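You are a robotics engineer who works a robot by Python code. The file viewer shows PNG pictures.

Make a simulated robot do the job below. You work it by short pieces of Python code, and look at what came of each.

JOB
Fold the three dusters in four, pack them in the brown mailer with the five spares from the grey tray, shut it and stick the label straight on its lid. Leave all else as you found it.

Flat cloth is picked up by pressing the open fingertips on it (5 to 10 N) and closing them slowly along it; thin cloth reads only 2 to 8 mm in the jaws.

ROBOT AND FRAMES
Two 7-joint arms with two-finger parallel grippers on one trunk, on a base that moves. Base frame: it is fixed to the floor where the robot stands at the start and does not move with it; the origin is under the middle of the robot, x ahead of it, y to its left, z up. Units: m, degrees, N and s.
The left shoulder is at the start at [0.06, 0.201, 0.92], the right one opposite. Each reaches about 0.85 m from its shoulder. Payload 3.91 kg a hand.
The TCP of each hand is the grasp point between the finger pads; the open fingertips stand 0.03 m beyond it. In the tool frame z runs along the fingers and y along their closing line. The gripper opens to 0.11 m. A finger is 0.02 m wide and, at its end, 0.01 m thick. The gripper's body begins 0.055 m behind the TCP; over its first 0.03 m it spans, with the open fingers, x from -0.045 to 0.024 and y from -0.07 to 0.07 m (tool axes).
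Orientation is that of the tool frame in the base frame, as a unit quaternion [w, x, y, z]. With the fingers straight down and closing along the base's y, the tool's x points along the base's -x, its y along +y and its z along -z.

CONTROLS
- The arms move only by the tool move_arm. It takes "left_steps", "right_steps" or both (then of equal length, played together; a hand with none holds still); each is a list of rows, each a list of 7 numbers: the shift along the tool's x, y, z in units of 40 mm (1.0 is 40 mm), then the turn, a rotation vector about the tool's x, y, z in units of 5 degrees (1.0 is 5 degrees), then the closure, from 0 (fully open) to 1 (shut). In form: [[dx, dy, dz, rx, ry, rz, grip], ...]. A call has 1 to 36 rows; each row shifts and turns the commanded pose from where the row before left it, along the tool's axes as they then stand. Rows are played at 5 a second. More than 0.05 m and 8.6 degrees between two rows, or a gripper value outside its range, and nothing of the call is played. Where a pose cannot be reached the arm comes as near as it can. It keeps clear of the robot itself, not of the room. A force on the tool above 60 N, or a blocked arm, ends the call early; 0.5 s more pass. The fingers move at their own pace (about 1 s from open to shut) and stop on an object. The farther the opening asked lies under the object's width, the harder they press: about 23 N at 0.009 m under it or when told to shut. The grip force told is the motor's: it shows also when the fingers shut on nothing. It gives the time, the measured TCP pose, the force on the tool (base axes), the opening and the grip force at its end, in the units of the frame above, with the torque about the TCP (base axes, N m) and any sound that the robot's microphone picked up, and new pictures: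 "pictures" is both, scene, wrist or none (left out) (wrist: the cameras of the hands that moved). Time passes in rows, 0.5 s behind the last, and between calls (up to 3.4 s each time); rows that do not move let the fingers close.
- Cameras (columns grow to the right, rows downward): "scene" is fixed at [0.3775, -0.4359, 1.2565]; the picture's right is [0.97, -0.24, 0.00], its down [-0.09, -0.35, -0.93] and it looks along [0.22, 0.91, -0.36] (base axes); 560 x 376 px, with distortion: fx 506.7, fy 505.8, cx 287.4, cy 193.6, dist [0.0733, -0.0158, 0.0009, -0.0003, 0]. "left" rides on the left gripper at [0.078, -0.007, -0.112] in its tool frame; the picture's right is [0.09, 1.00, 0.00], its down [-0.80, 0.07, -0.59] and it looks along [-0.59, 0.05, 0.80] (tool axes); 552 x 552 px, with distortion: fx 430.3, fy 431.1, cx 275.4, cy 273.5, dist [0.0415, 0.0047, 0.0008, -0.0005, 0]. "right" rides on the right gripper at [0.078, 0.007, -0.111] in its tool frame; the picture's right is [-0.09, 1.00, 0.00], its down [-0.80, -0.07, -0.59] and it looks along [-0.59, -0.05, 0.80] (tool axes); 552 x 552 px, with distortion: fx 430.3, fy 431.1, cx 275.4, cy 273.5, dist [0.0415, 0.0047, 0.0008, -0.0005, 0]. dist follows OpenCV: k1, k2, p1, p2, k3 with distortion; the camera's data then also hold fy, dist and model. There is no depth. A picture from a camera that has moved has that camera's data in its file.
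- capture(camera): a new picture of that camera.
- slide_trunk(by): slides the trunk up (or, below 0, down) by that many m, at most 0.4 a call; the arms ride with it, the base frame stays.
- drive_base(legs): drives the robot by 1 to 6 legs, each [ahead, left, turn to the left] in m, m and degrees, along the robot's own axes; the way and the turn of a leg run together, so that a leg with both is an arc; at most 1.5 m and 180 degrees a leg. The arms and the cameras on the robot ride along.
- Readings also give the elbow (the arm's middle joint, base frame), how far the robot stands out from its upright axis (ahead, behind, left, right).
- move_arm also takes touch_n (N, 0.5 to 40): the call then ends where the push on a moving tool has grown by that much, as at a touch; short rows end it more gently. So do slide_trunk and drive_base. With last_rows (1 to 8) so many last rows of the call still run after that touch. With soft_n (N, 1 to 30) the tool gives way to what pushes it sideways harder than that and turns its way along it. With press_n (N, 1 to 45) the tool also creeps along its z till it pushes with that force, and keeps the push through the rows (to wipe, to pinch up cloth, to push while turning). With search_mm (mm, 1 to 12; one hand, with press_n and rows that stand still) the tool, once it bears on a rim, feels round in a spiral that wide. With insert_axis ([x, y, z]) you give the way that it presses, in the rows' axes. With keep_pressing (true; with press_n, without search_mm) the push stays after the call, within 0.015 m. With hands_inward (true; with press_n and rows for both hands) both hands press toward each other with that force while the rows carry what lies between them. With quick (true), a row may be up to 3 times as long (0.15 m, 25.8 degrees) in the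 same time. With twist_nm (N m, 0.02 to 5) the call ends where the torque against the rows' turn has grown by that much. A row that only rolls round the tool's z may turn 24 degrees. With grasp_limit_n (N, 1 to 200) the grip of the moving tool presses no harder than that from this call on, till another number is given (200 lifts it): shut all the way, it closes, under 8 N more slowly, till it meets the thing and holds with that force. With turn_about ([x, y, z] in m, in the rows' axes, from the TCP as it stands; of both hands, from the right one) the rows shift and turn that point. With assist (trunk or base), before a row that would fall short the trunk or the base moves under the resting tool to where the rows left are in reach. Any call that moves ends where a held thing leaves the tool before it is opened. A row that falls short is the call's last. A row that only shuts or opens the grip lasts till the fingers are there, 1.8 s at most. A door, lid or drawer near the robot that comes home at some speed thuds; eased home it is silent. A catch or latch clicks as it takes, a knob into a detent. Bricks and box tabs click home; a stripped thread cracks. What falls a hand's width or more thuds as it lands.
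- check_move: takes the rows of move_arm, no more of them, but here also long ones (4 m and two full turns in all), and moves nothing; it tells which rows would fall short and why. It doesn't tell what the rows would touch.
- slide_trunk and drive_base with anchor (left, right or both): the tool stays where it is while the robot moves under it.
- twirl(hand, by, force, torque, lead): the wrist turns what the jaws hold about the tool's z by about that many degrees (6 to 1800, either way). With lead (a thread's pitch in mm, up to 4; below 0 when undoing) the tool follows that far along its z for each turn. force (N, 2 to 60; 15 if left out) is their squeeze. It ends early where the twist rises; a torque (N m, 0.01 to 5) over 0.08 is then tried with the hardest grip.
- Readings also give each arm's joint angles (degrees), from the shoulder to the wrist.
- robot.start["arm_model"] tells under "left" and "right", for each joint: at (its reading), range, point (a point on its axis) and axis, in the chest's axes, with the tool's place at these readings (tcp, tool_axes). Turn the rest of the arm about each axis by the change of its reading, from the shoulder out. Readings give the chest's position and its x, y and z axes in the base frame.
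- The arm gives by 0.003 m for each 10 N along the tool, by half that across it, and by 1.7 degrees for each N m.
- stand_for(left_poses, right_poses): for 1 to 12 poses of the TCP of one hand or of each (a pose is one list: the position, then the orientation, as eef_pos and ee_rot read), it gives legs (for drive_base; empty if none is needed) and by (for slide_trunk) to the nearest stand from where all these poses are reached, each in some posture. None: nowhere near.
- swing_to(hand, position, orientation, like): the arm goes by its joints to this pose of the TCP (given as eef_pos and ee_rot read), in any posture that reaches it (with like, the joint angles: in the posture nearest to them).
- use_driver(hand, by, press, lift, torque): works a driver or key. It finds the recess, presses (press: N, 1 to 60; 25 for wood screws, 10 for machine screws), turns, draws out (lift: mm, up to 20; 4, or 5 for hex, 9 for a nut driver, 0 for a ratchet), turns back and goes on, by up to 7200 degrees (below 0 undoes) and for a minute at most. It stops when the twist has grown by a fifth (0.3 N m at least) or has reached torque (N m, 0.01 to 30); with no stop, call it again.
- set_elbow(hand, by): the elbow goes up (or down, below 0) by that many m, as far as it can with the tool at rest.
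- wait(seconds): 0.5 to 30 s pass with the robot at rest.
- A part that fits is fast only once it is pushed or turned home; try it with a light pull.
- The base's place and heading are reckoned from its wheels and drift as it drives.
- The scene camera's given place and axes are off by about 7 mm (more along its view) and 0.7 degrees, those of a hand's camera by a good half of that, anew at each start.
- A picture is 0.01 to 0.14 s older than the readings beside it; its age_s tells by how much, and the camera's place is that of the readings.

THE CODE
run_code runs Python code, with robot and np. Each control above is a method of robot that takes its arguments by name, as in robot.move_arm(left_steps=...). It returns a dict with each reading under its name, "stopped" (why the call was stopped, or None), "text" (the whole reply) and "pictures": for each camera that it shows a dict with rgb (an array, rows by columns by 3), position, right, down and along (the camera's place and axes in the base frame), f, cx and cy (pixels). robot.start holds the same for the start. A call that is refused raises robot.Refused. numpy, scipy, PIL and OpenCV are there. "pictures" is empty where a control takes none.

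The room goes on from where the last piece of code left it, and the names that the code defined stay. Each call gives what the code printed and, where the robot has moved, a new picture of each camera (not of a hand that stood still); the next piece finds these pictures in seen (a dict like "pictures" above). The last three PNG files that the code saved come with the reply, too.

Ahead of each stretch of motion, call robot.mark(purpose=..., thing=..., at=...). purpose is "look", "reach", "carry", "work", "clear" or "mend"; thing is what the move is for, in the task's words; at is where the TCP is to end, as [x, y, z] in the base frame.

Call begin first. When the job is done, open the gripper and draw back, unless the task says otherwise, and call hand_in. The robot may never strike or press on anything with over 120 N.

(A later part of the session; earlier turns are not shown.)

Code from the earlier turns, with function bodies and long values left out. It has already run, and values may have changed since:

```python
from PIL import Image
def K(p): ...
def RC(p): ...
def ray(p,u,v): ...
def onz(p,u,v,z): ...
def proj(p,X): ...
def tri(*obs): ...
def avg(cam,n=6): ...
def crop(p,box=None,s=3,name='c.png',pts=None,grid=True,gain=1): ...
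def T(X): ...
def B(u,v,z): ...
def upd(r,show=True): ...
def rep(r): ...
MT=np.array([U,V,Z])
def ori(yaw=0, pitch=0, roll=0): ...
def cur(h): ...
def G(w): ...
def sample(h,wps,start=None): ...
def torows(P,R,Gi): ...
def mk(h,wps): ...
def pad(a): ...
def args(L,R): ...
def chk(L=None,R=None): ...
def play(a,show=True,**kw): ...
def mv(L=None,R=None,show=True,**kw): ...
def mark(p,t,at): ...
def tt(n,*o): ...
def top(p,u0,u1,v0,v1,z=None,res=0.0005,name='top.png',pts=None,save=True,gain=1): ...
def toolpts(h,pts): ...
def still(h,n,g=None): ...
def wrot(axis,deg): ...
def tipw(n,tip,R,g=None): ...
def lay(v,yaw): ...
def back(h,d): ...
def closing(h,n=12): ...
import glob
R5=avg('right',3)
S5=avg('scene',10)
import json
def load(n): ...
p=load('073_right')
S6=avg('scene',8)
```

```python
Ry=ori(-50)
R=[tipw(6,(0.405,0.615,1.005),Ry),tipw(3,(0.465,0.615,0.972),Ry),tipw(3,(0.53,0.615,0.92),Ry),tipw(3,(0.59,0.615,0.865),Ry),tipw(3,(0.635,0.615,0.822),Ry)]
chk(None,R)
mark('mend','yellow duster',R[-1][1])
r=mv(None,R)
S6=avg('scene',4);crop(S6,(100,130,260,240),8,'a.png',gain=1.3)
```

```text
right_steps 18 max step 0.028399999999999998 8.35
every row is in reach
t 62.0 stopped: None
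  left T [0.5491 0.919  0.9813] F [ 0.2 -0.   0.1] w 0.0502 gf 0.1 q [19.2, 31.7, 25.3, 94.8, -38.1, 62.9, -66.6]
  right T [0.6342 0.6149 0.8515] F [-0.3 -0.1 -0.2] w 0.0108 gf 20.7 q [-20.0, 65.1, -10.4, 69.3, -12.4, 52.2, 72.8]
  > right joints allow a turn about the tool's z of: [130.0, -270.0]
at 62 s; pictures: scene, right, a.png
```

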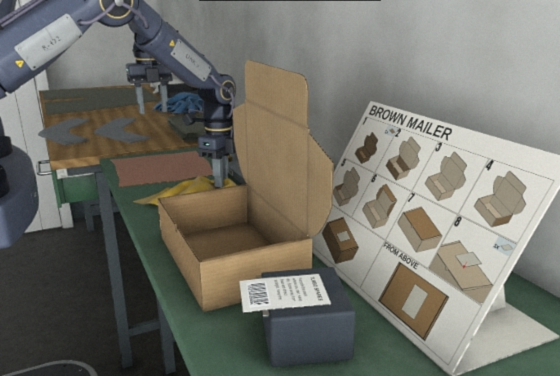

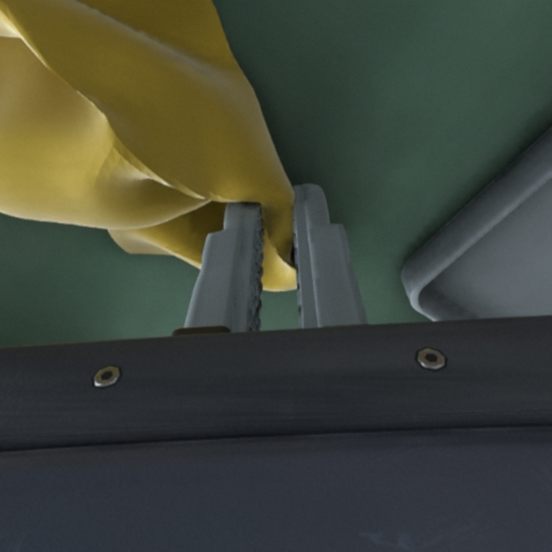

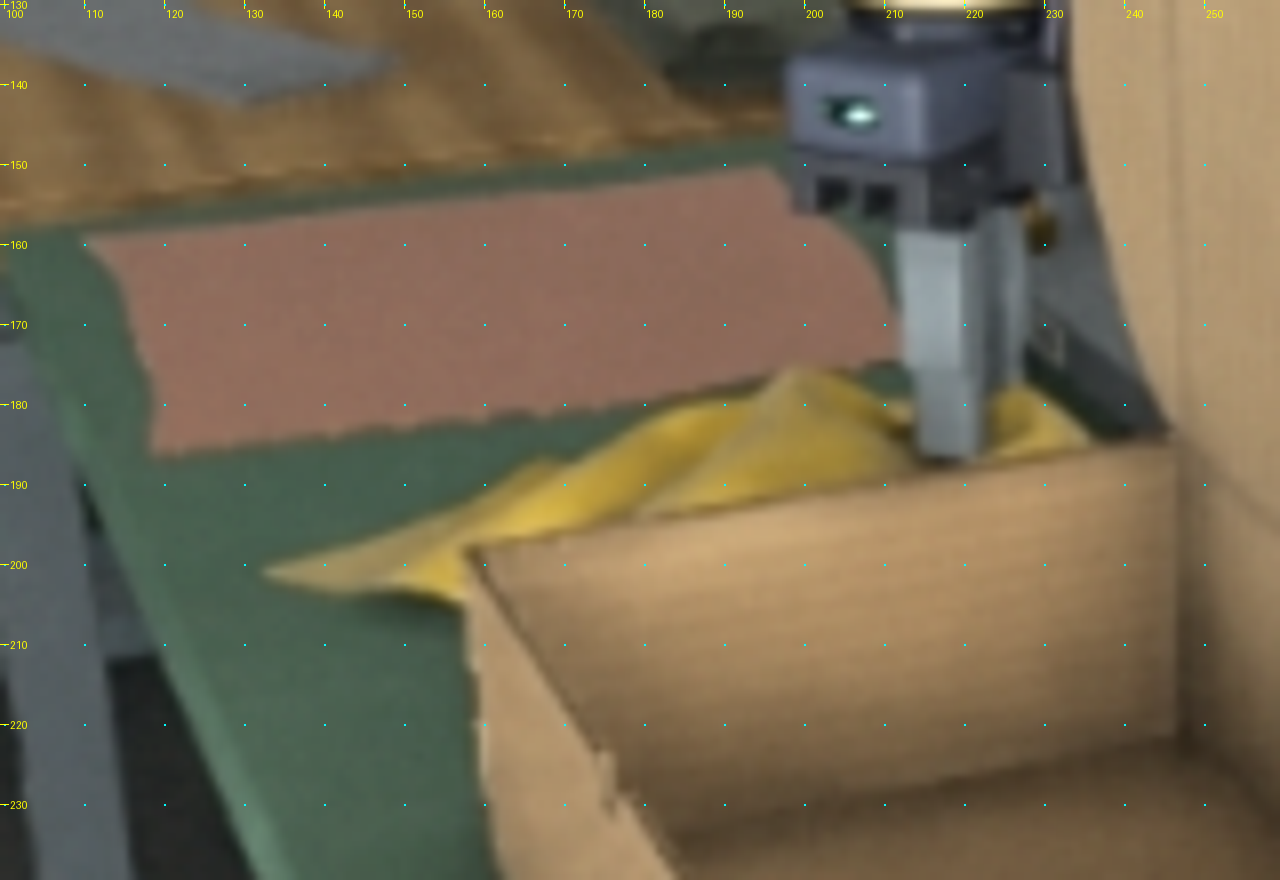

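```python
R=[(2,None,None,G(0.04)),(4,(0.61,0.615,0.93),ori(-40),None),(10,(0.45,0.53,1.0),ori(30),G(0.07))]
L=[(4,None,None,None),(12,(0.45,0.74,1.0),ori(-50),G(0.07))]
chk(L,R)
mark('mend','yellow duster',(0.45,0.53,1.0))
r=mv(L,R)
R7=avg('right',2);L7=avg('left',2)
top(R7,0.38,0.74,0.42,0.80,name='a.png',res=.0004);top(L7,0.38,0.74,0.42,0.80,name='b.png',res=.0004)
```

```text
left_steps 16 max step 0.0292 3.35
right_steps 16 max step 0.0276 7.0
every row is in reach
t 67.1 stopped: None
  left T [0.4504 0.7393 1.    ] F [0.5 0.3 0. ] w 0.0702 gf 0.1 q [-9.8, 28.8, 21.8, 109.7, -33.0, 58.7, 1.7]
  right T [0.45   0.5299 0.9995] F [-0.3  0.2  0. ] w 0.0696 gf 0.1 q [-11.0, 21.2, 7.2, 113.4, -26.7, 54.8, 4.5]
  > left joints allow a turn about the tool's z of: [200.0, -260.0]
  > right joints allow a turn about the tool's z of: [250.0, -210.0]
at 67 s; pictures: scene, right, left, a.png, b.png
```

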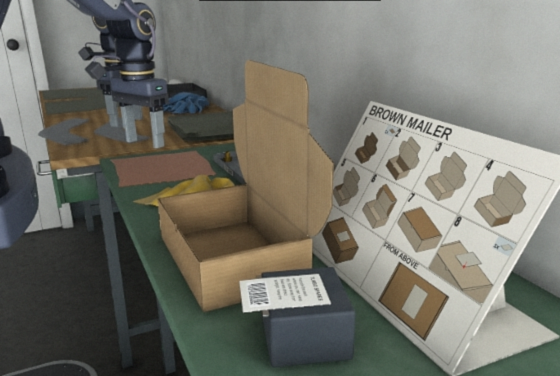

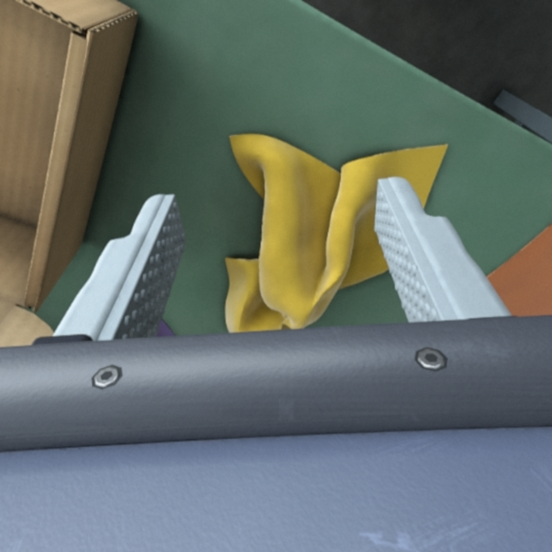

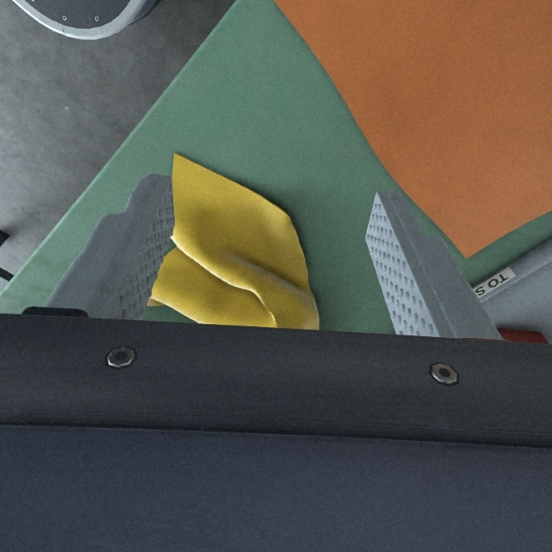

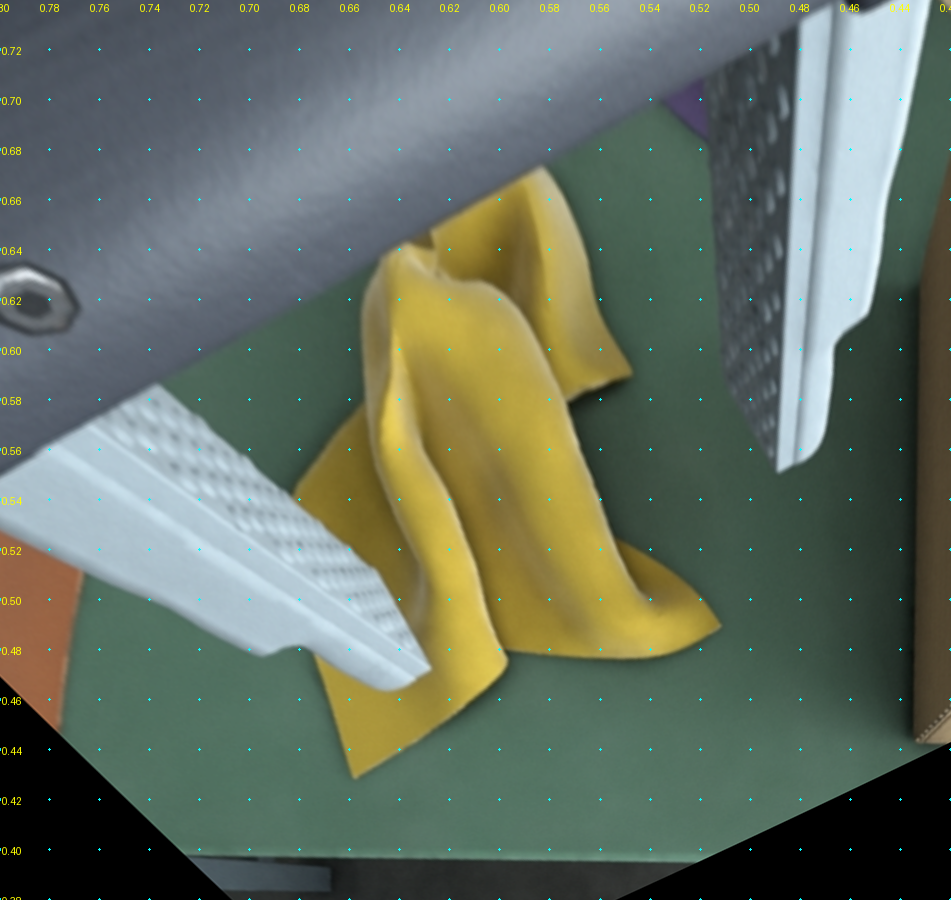

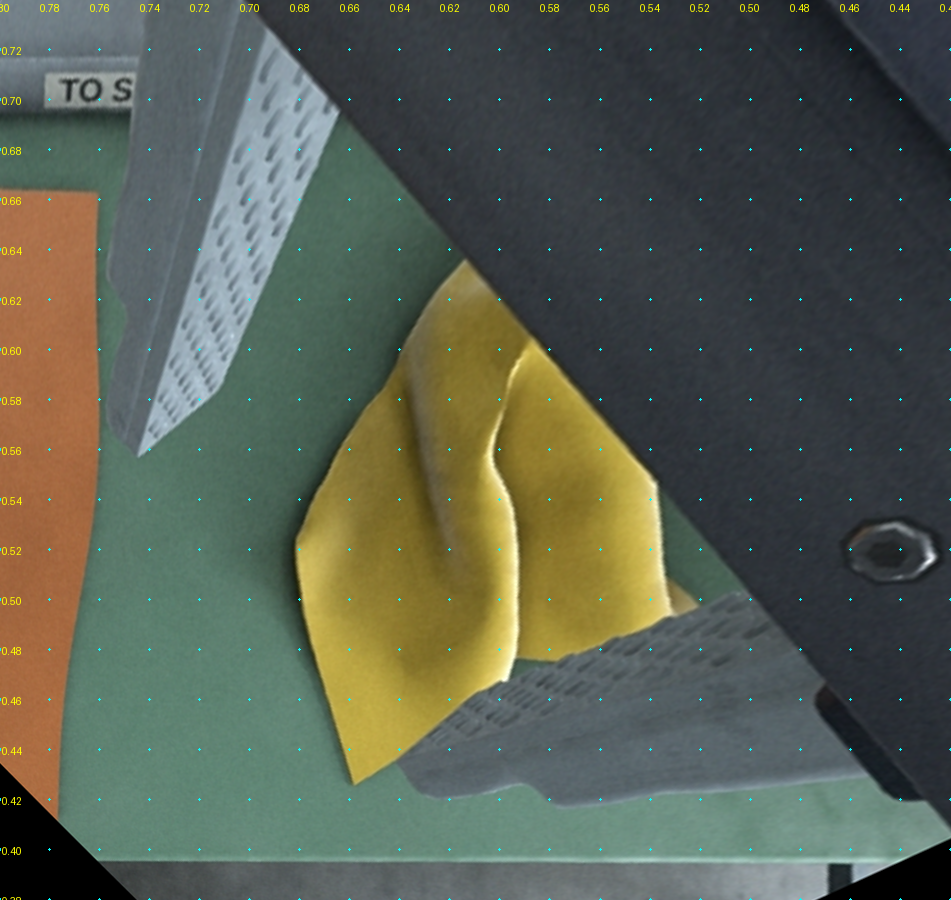

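```python
def pinch(hs,f=7,n=12,show=True):
    play({h+'_steps':still(h,4) for h in hs},show,press_n=f)
    return play({h+'_steps':closing(h,n) for h in hs},show,press_n=f)
mark('mend','yellow duster',(0.457,0.648,0.832))
r=mv([(5,(0.457,0.675,0.91),ori(-52),G(0.04)),(4,(0.457,0.648,0.841),None,None)],[(9,(0.49,0.50,0.96),ori(90),G(0.04))])
r=pinch(['left'],n=9)
```

```text
t 69.9 stopped: None
  left T [0.4568 0.6476 0.8425] F [0.3 0.1 0.2] w 0.0403 gf 0.1 q [-20.6, 57.2, 12.9, 103.7, -47.4, 40.0, 19.5]
  right T [0.4896 0.4993 0.96  ] F [-0.3  0.3  0. ] w 0.0397 gf 0.1 q [2.9, 29.1, 15.4, 108.5, -35.1, 52.9, -55.6]
  > left joints allow a turn about the tool's z of: [200.0, -240.0]
  > right joints allow a turn about the tool's z of: [310.0, -130.0]
t 71.1 stopped: None
  left T [0.457  0.6484 0.8327] F [0.3 0.  0. ] w 0.0403 gf 0.1 q [-20.7, 58.4, 12.0, 103.5, -48.2, 38.7, 20.0]
  right T [0.4896 0.4993 0.96  ] F [-0.3  0.2 -0.1] w 0.0397 gf 0.0 q [2.9, 29.1, 15.4, 108.5, -35.1, 52.9, -55.6]
  > left joints allow a turn about the tool's z of: [200.0, -240.0]
t 80.3 stopped: None
  left T [0.4576 0.6477 0.8316] F [ 0.5 -0.   6.6] w 0.0027 gf 22.8 q [-20.8, 58.8, 11.9, 103.1, -48.0, 39.0, 19.6]
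  right T [0.4895 0.4993 0.96  ] F [-0.4  0.2  0. ] w 0.0397 gf 0.0 q [2.9, 29.1, 15.4, 108.4, -35.1, 52.9, -55.6]
  > left joints allow a turn about the tool's z of: [200.0, -240.0]
at 80 s; pictures: scene, right, left
```

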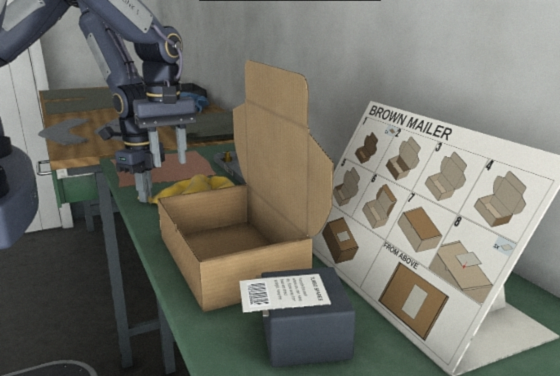

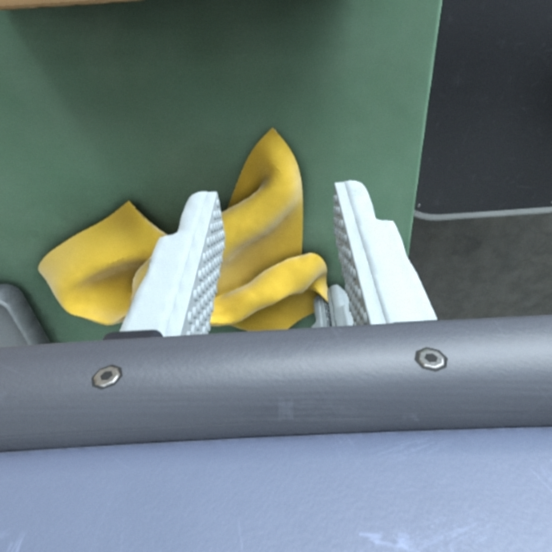

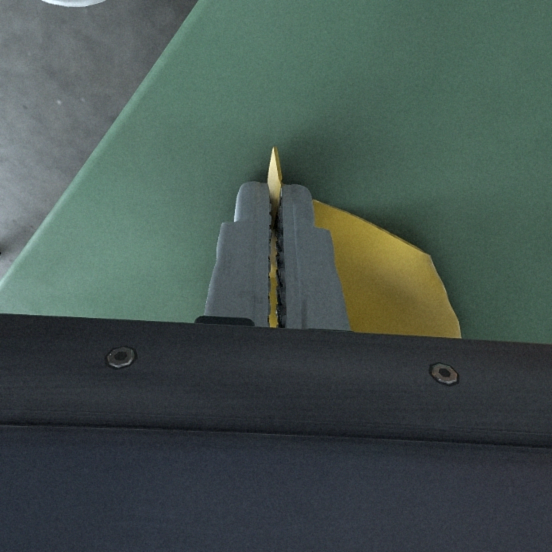

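```python
mark('mend','yellow duster',(0.497,0.53,0.832))
r=mv([(2,(0.458,0.655,0.845),ori(-60),None),(5,(0.47,0.70,0.85),ori(-90),None)],[(2,None,None,None),(5,(0.497,0.525,0.885),ori(90),G(0.04))])
R8=avg('right',2);top(R8,0.42,0.62,0.46,0.66,name='a.png',res=.00025,gain=1.3)
```

```text
t 82.2 stopped: None
  left T [0.4691 0.701  0.8468] F [ 0.2 -0.2 -0.2] w 0.0027 gf 23.4 q [-8.2, 54.1, 19.4, 107.0, -54.8, 43.3, -20.4]
  right T [0.4975 0.5257 0.8846] F [-0.1  0.1  0.2] w 0.0397 gf 0.0 q [-0.6, 41.0, 10.7, 108.3, -42.0, 42.7, -47.3]
  > left joints allow a turn about the tool's z of: [160.0, -290.0]
  > right joints allow a turn about the tool's z of: [300.0, -140.0]
at 82 s; pictures: scene, right, left, a.png
```

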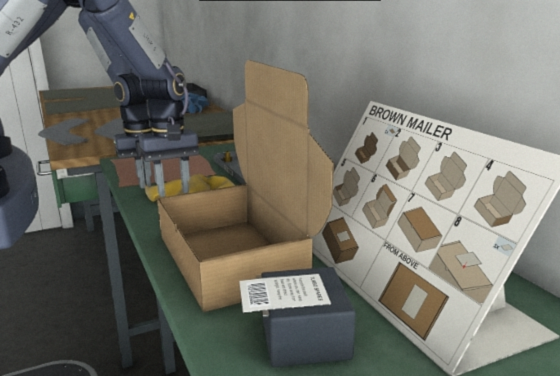

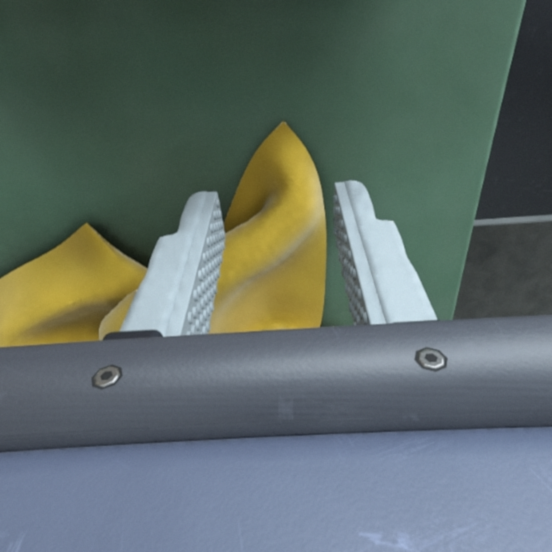

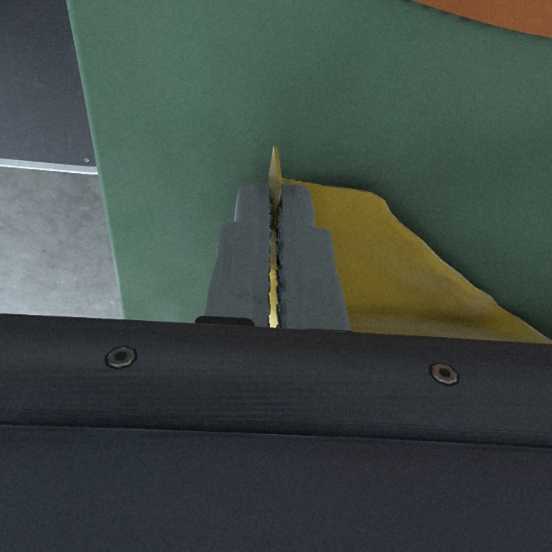

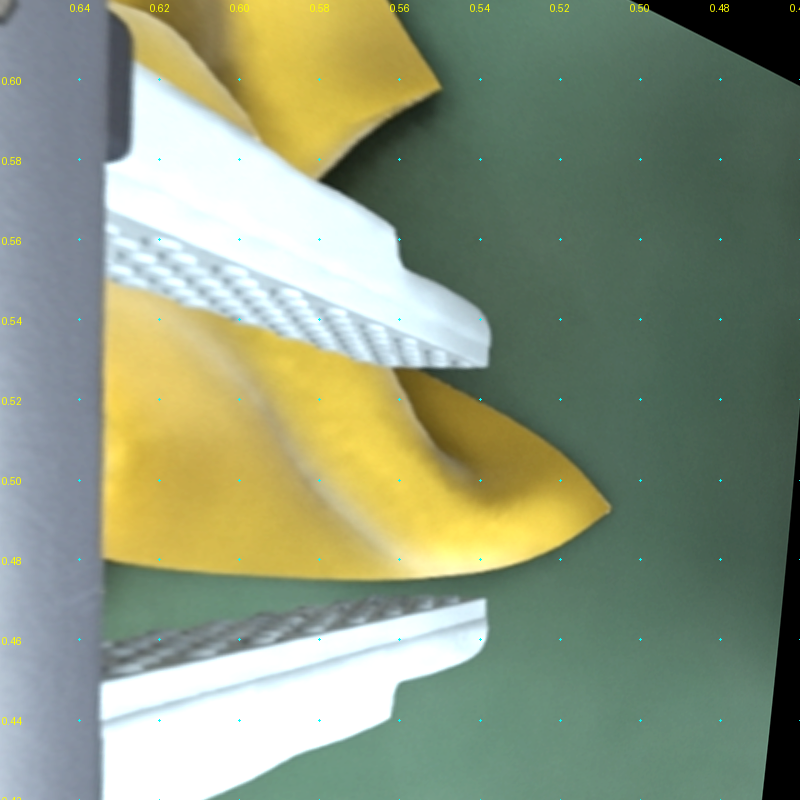

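```python
r=mv(None,[(4,(0.495,0.532,0.838),ori(90),G(0.044))])
r=pinch(['right'],f=6,n=5)
```

```text
t 83.4 stopped: None
  left T [0.4692 0.7008 0.8468] F [ 0.3 -0.1 -0.1] w 0.0027 gf 23.3 q [-8.3, 54.1, 19.3, 107.0, -54.8, 43.4, -20.3]
  right T [0.4944 0.5318 0.8388] F [-0.   0.3  0. ] w 0.0427 gf 0.0 q [-1.9, 47.5, 7.1, 108.4, -46.4, 36.1, -43.4]
  > right joints allow a turn about the tool's z of: [310.0, -140.0]
t 84.5 stopped: None
  left T [0.469  0.7009 0.8469] F [ 0.2 -0.  -0.1] w 0.0027 gf 23.4 q [-8.3, 54.1, 19.3, 107.0, -54.8, 43.4, -20.3]
  right T [0.4946 0.5315 0.8318] F [-0.4  0.7  1.5] w 0.0427 gf 0.0 q [-1.9, 48.5, 6.5, 108.2, -47.0, 35.1, -43.0]
  > right joints allow a turn about the tool's z of: [310.0, -140.0]
t 91.7 stopped: None
  left T [0.4691 0.701  0.8468] F [ 0.4 -0.2 -0.1] w 0.0027 gf 22.9 q [-8.3, 54.1, 19.3, 106.9, -54.8, 43.4, -20.3]
  right T [0.4951 0.5315 0.8316] F [-0.1  0.5  7.8] w 0.0027 gf 20.7 q [-1.5, 48.5, 6.8, 108.1, -46.7, 35.1, -43.5]
  > right joints allow a turn about the tool's z of: [310.0, -140.0]
at 92 s; pictures: scene, right
```

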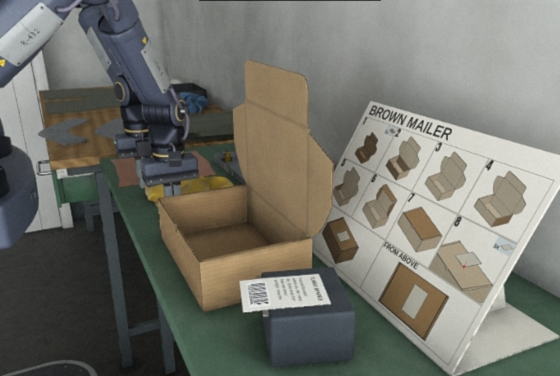

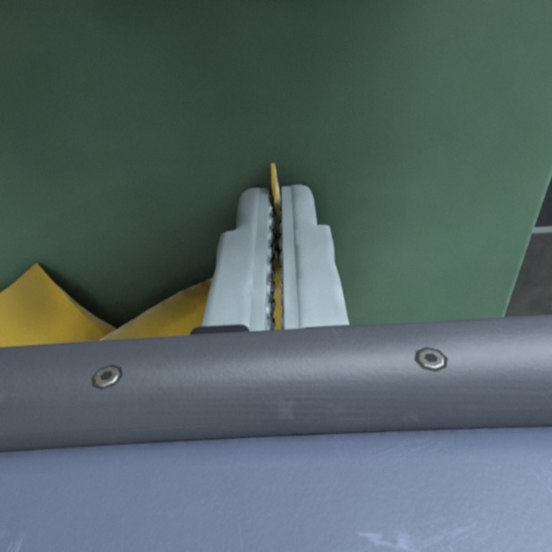

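```python
mark('mend','yellow duster',(0.55,0.517,1.08))
r=mv([(5,(0.50,0.708,0.93),ori(-90),None),(7,(0.555,0.712,1.08),None,None)],[(5,(0.51,0.525,0.92),ori(90),None),(7,(0.555,0.517,1.08),None,None)])
S6=avg('scene',4);crop(S6,(110,60,260,230),7,'a.png',gain=1.3)
o,d=ray(S6,246,60);o=T(o);d=T(d);print(o+d*(0.435-o[1])/d[1])
```

```text
t 94.6 stopped: None
  left T [0.5547 0.7122 1.0801] F [0.4 0.  0.1] w 0.0027 gf 23.1 q [-7.3, 40.0, 31.9, 78.3, -36.5, 81.5, -44.1]
  right T [0.5549 0.5178 1.0778] F [-0.1  0.3 -0.4] w 0.0027 gf 20.8 q [-2.7, 30.0, 18.4, 83.9, -29.0, 76.7, -61.9]
  > left joints allow a turn about the tool's z of: [140.0, -280.0]
  > right joints allow a turn about the tool's z of: [300.0, -120.0]
[0.6438 0.435  1.1427]
at 96 s; pictures: scene, right, left, a.png
```

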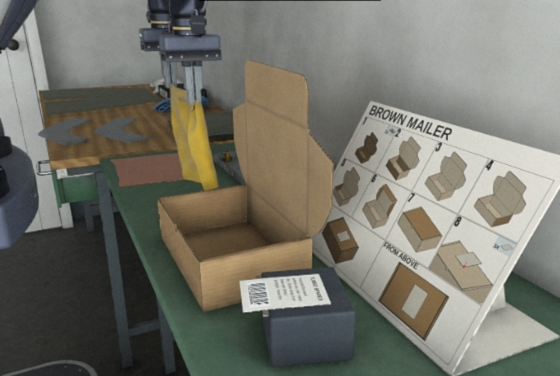

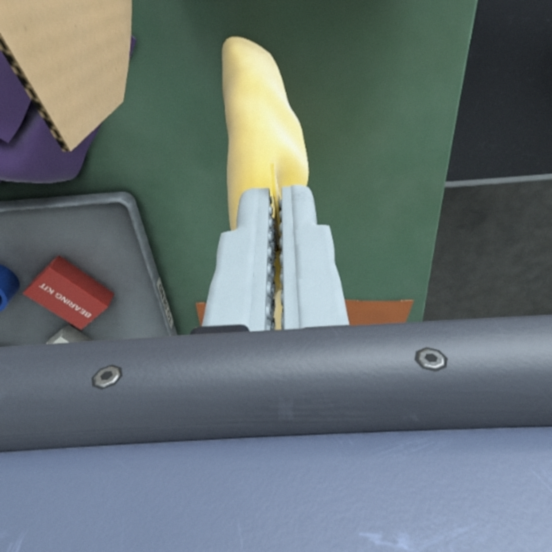

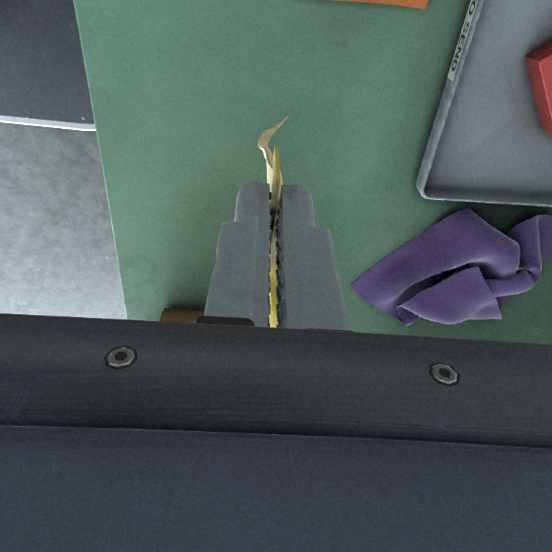

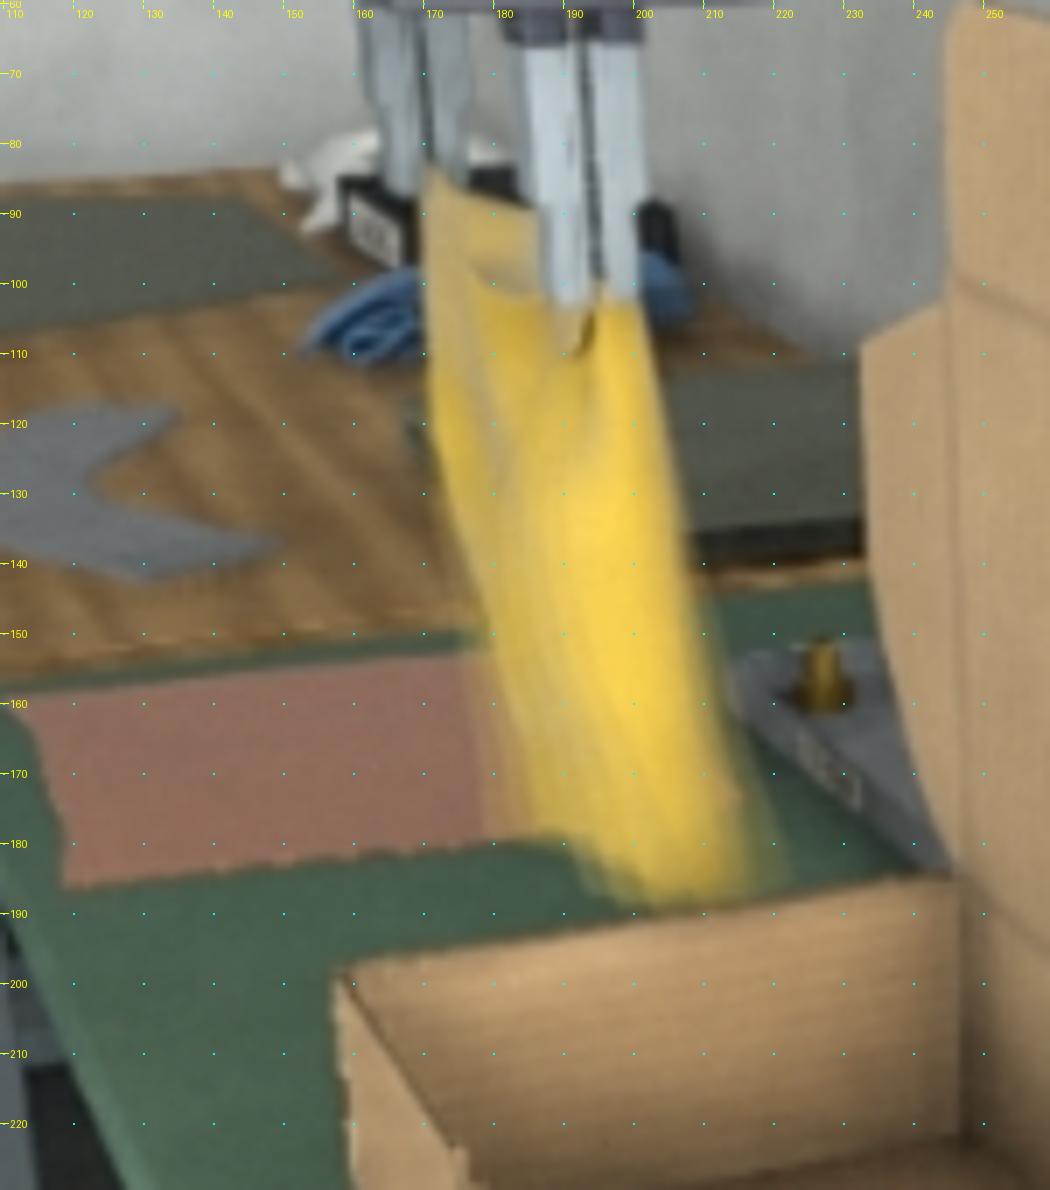

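```python
r=upd(robot.wait(seconds=2))
S6=avg('scene',3);crop(S6,(140,60,250,200),9,'a.png',gain=1.2)
R9=avg('right',1);crop(R9,(170,0,380,260),5,'b.png',gain=0.9);L9=avg('left',1);crop(L9,(190,60,380,340),5,'c.png')
```

```text
t 101.2 stopped: None
  left T [0.5553 0.7125 1.08  ] F [0.3 0.  0. ] w 0.0027 gf 22.6 q [-7.3, 40.1, 31.9, 78.3, -36.6, 81.4, -44.1]
  right T [0.5549 0.5179 1.0771] F [-0.2  0.4 -0.2] w 0.0027 gf 20.4 q [-2.7, 30.0, 18.4, 84.0, -29.0, 76.6, -61.8]
at 101 s; pictures: scene, a.png, b.png, c.png
```

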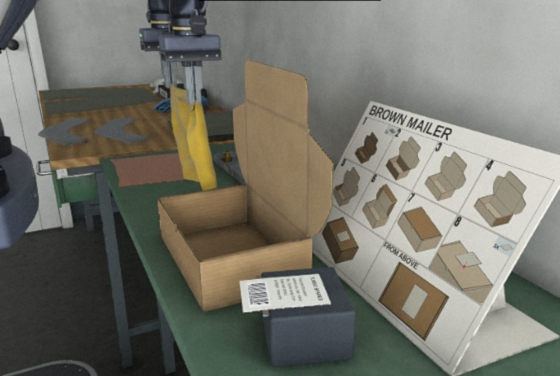

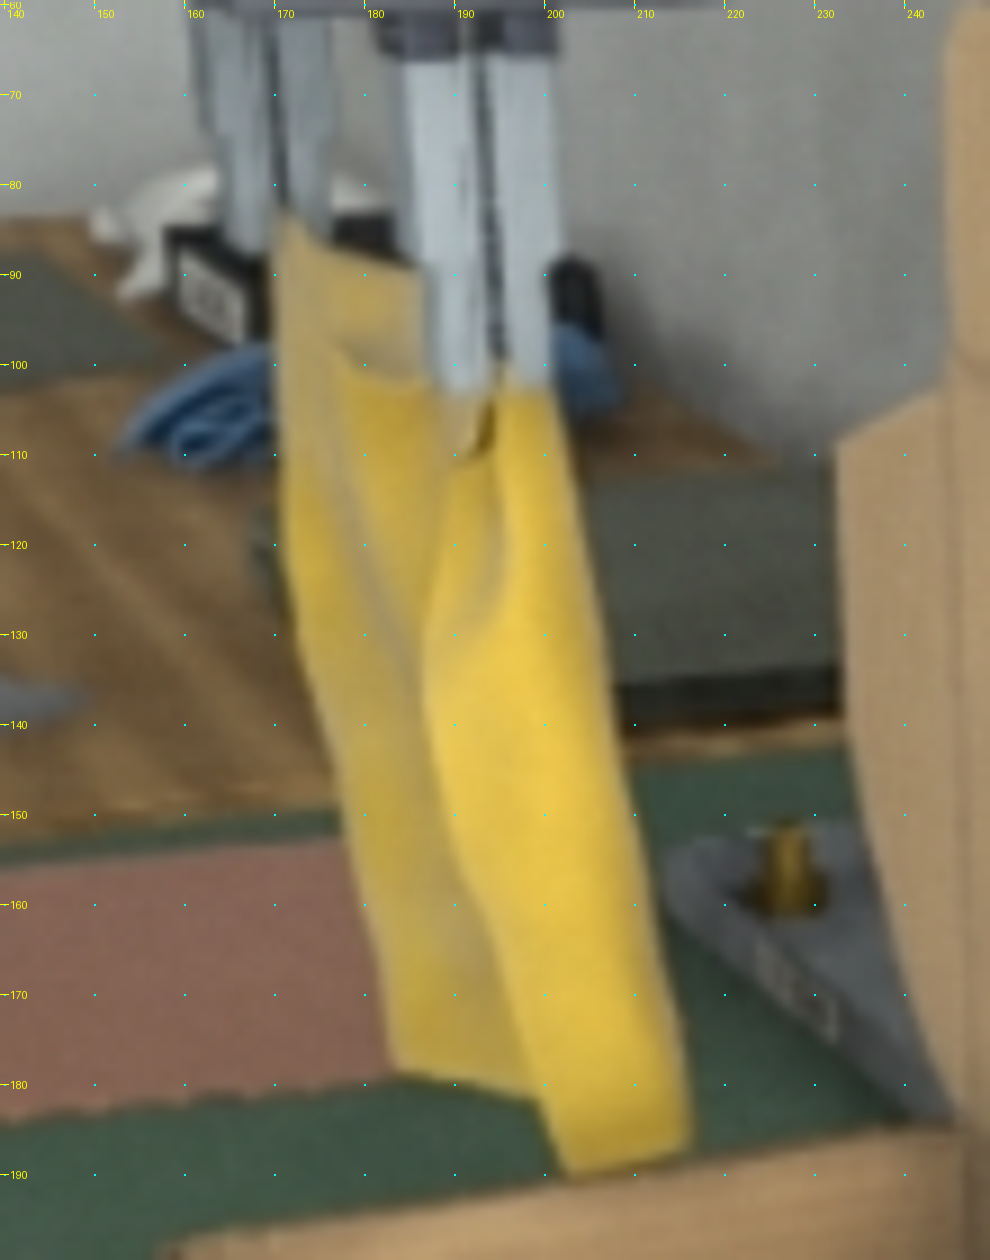

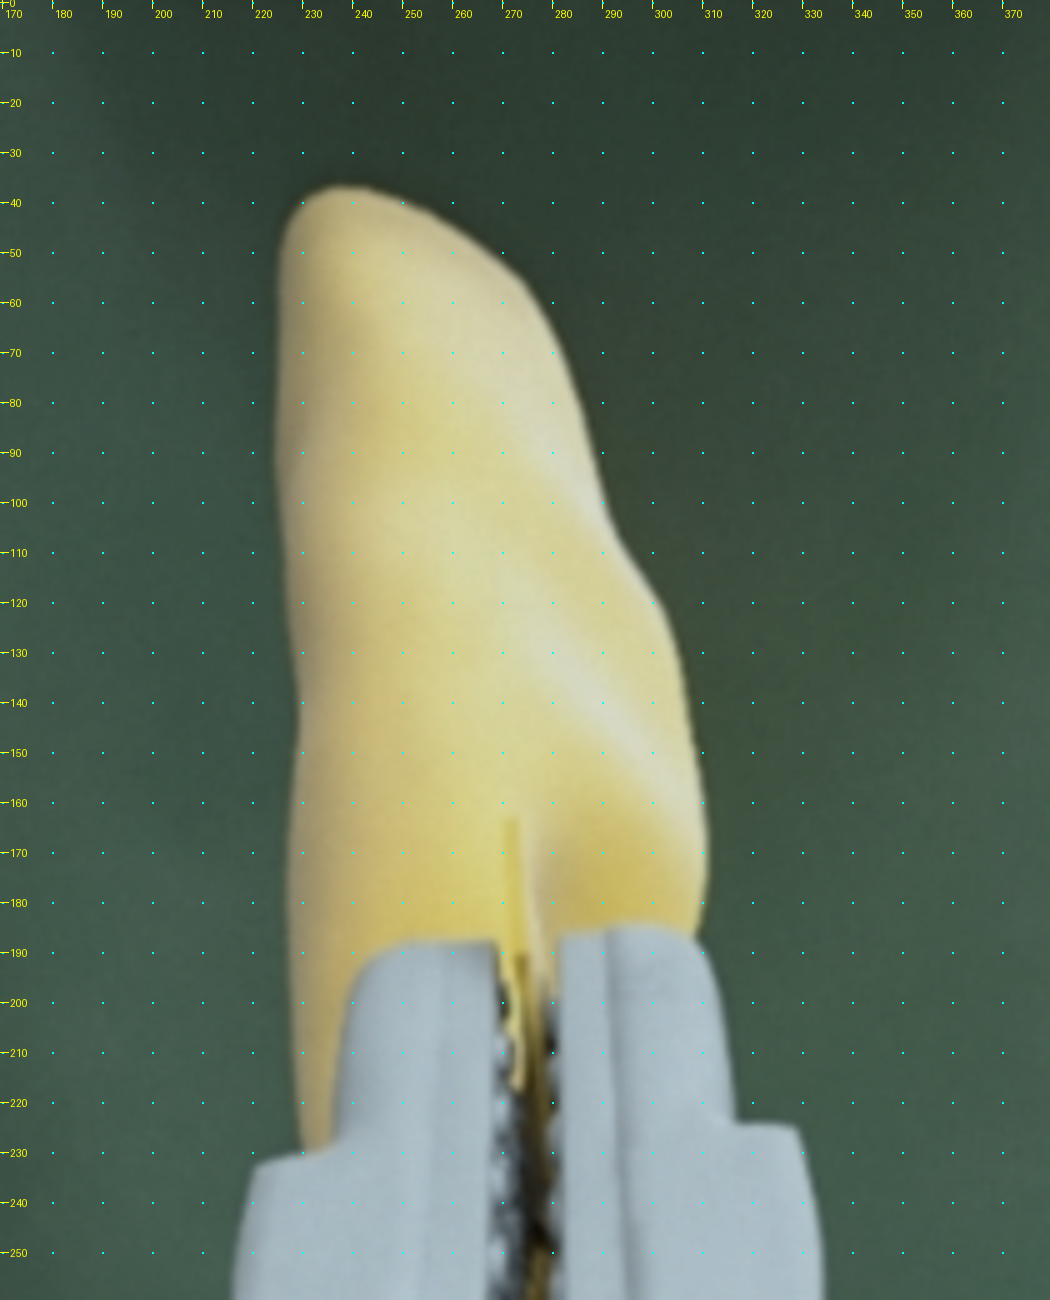

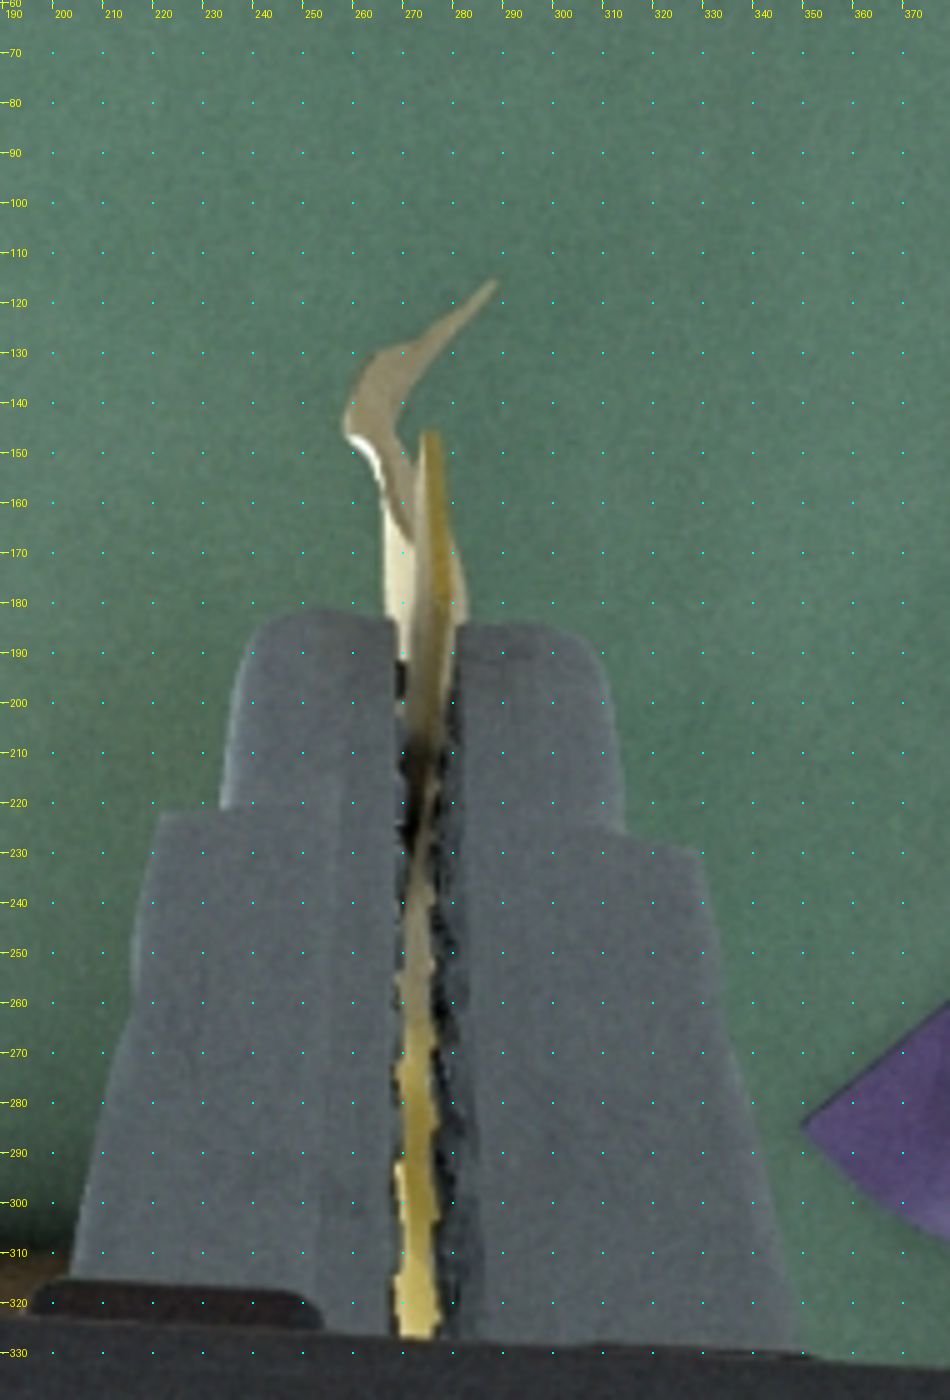

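```python
Rr=ori(70,-10)
tipR=cur('right')[0]+np.array([0,0,-0.03])
r=mv([(5,(0.555,0.727,1.08),ori(-90),None)],[tipw(5,(0.555,0.517,1.05),Rr)])
S6=avg('scene',3);crop(S6,(140,60,250,200),7,'a.png',gain=1.2)
```

```text
t 102.6 stopped: None
  left T [0.5548 0.7261 1.0806] F [ 0.5 -3.2  0.2] w 0.0027 gf 23.1 q [-5.6, 38.6, 31.9, 79.6, -36.2, 80.9, -45.5]
  right T [0.5571 0.5233 1.0799] F [-0.6  3.3 -0.2] w 0.0027 gf 20.4 q [-10.8, 33.8, 12.4, 79.6, -32.5, 83.9, -39.3]
  > left joints allow a turn about the tool's z of: [140.0, -280.0]
  > right joints allow a turn about the tool's z of: [280.0, -140.0]
at 104 s; pictures: scene, right, left, a.png
```

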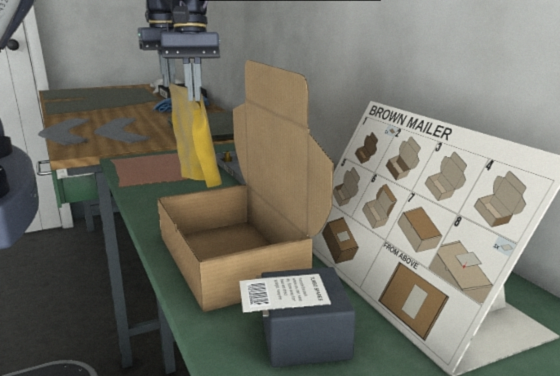

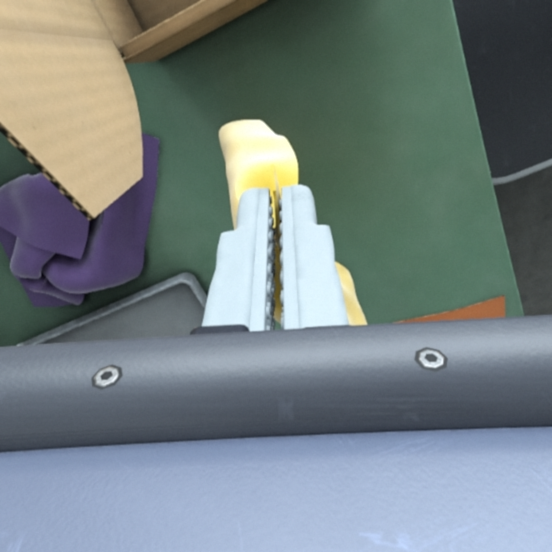

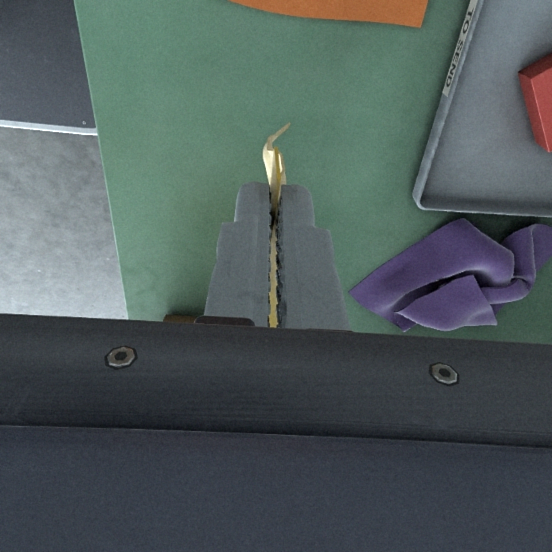

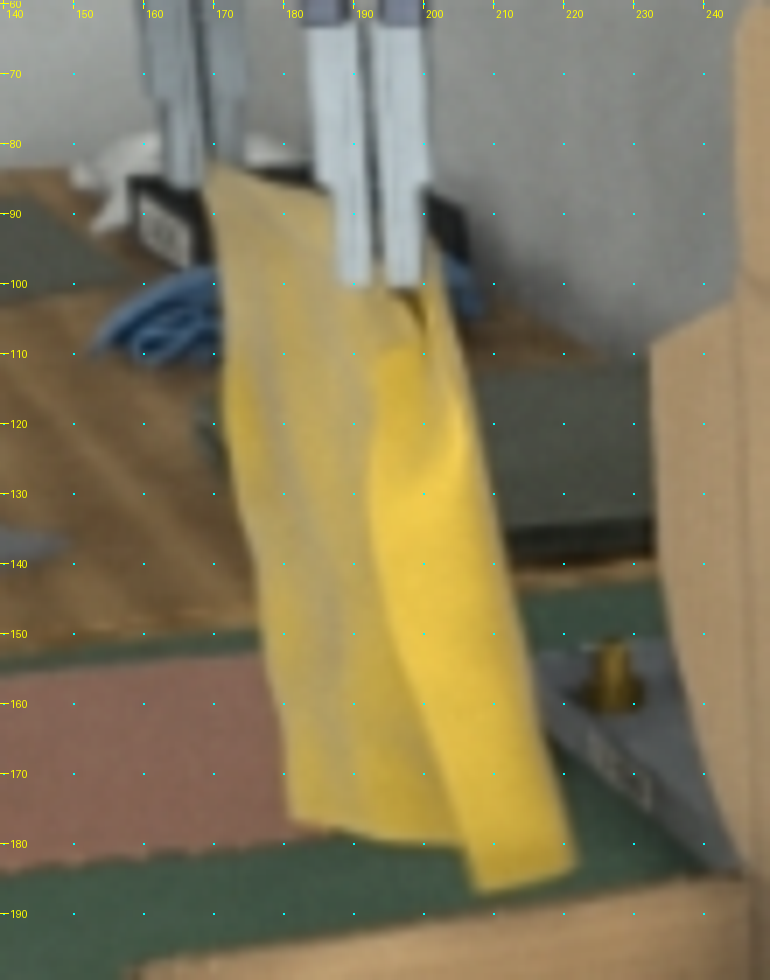

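```python
R9=avg('right',2);S6=avg('scene',1)
crop(R9,(190,90,390,340),5,'b.png',gain=0.85);crop(S6,(160,70,240,200),10,'a.png',gain=1.1)
print(T(R9['position']))
for u,v in((207,186.5),(222,183),(181,176),(205,180),(193,110),(192,135)):
    o,d=ray(S6,u,v);o=T(o);d=T(d);pts=np.array([(o+d*(vv-o[1])/d[1]) for vv in(0.48,0.52,0.56,0.60,0.7)]);print((u,v));print(np.hstack([pts,proj(R9,pts@MT)]).round(3))
```

```text
[0.5312 0.4703 1.2034]
(207, 186.5)
[[  0.564   0.48    0.881 244.725  89.411]
 [  0.576   0.52    0.865 256.637 146.949]
 [  0.587   0.56    0.85  266.348 193.844]
 [  0.599   0.6     0.835 274.438 232.915]
 [  0.628   0.7     0.797 289.845 307.311]]
(222, 183)
[[  0.598   0.48    0.883 201.767 111.922]
 [  0.611   0.52    0.868 216.22  167.166]
 [  0.624   0.56    0.853 227.991 212.319]
 [  0.637   0.6     0.838 237.79  250.02 ]
 [  0.669   0.7     0.8   256.425 321.998]]
(181, 176)
[[  0.511   0.48    0.912 320.226  51.568]
 [  0.52    0.52    0.898 328.248 120.258]
 [  0.53    0.56    0.884 334.761 175.136]
 [  0.539   0.6     0.87  340.172 220.165]
 [  0.563   0.7     0.836 350.446 304.319]]
(205, 180)
[[  0.561   0.48    0.896 247.631  88.754]
 [  0.572   0.52    0.881 259.905 149.031]
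 [  0.584   0.56    0.867 269.855 197.874]
 [  0.595   0.6     0.852 278.111 238.386]
 [  0.624   0.7     0.815 293.749 315.092]]
(193, 110)
[[  0.545   0.48    1.046 256.075 101.605]
 [  0.556   0.52    1.038 277.332 209.43 ]
 [  0.567   0.56    1.029 292.919 288.348]
 [  0.578   0.6     1.021 304.932 349.097]
 [  0.605   0.7     0.999 325.798 454.45 ]]
(192, 135)
[[  0.54    0.48    0.996 273.819  83.889]
 [  0.55    0.52    0.985 288.975 171.239]
 [  0.561   0.56    0.975 300.643 238.137]
 [  0.572   0.6     0.964 309.955 291.321]
 [  0.598   0.7     0.938 326.794 387.018]]
at 104 s; pictures: b.png, a.png
```

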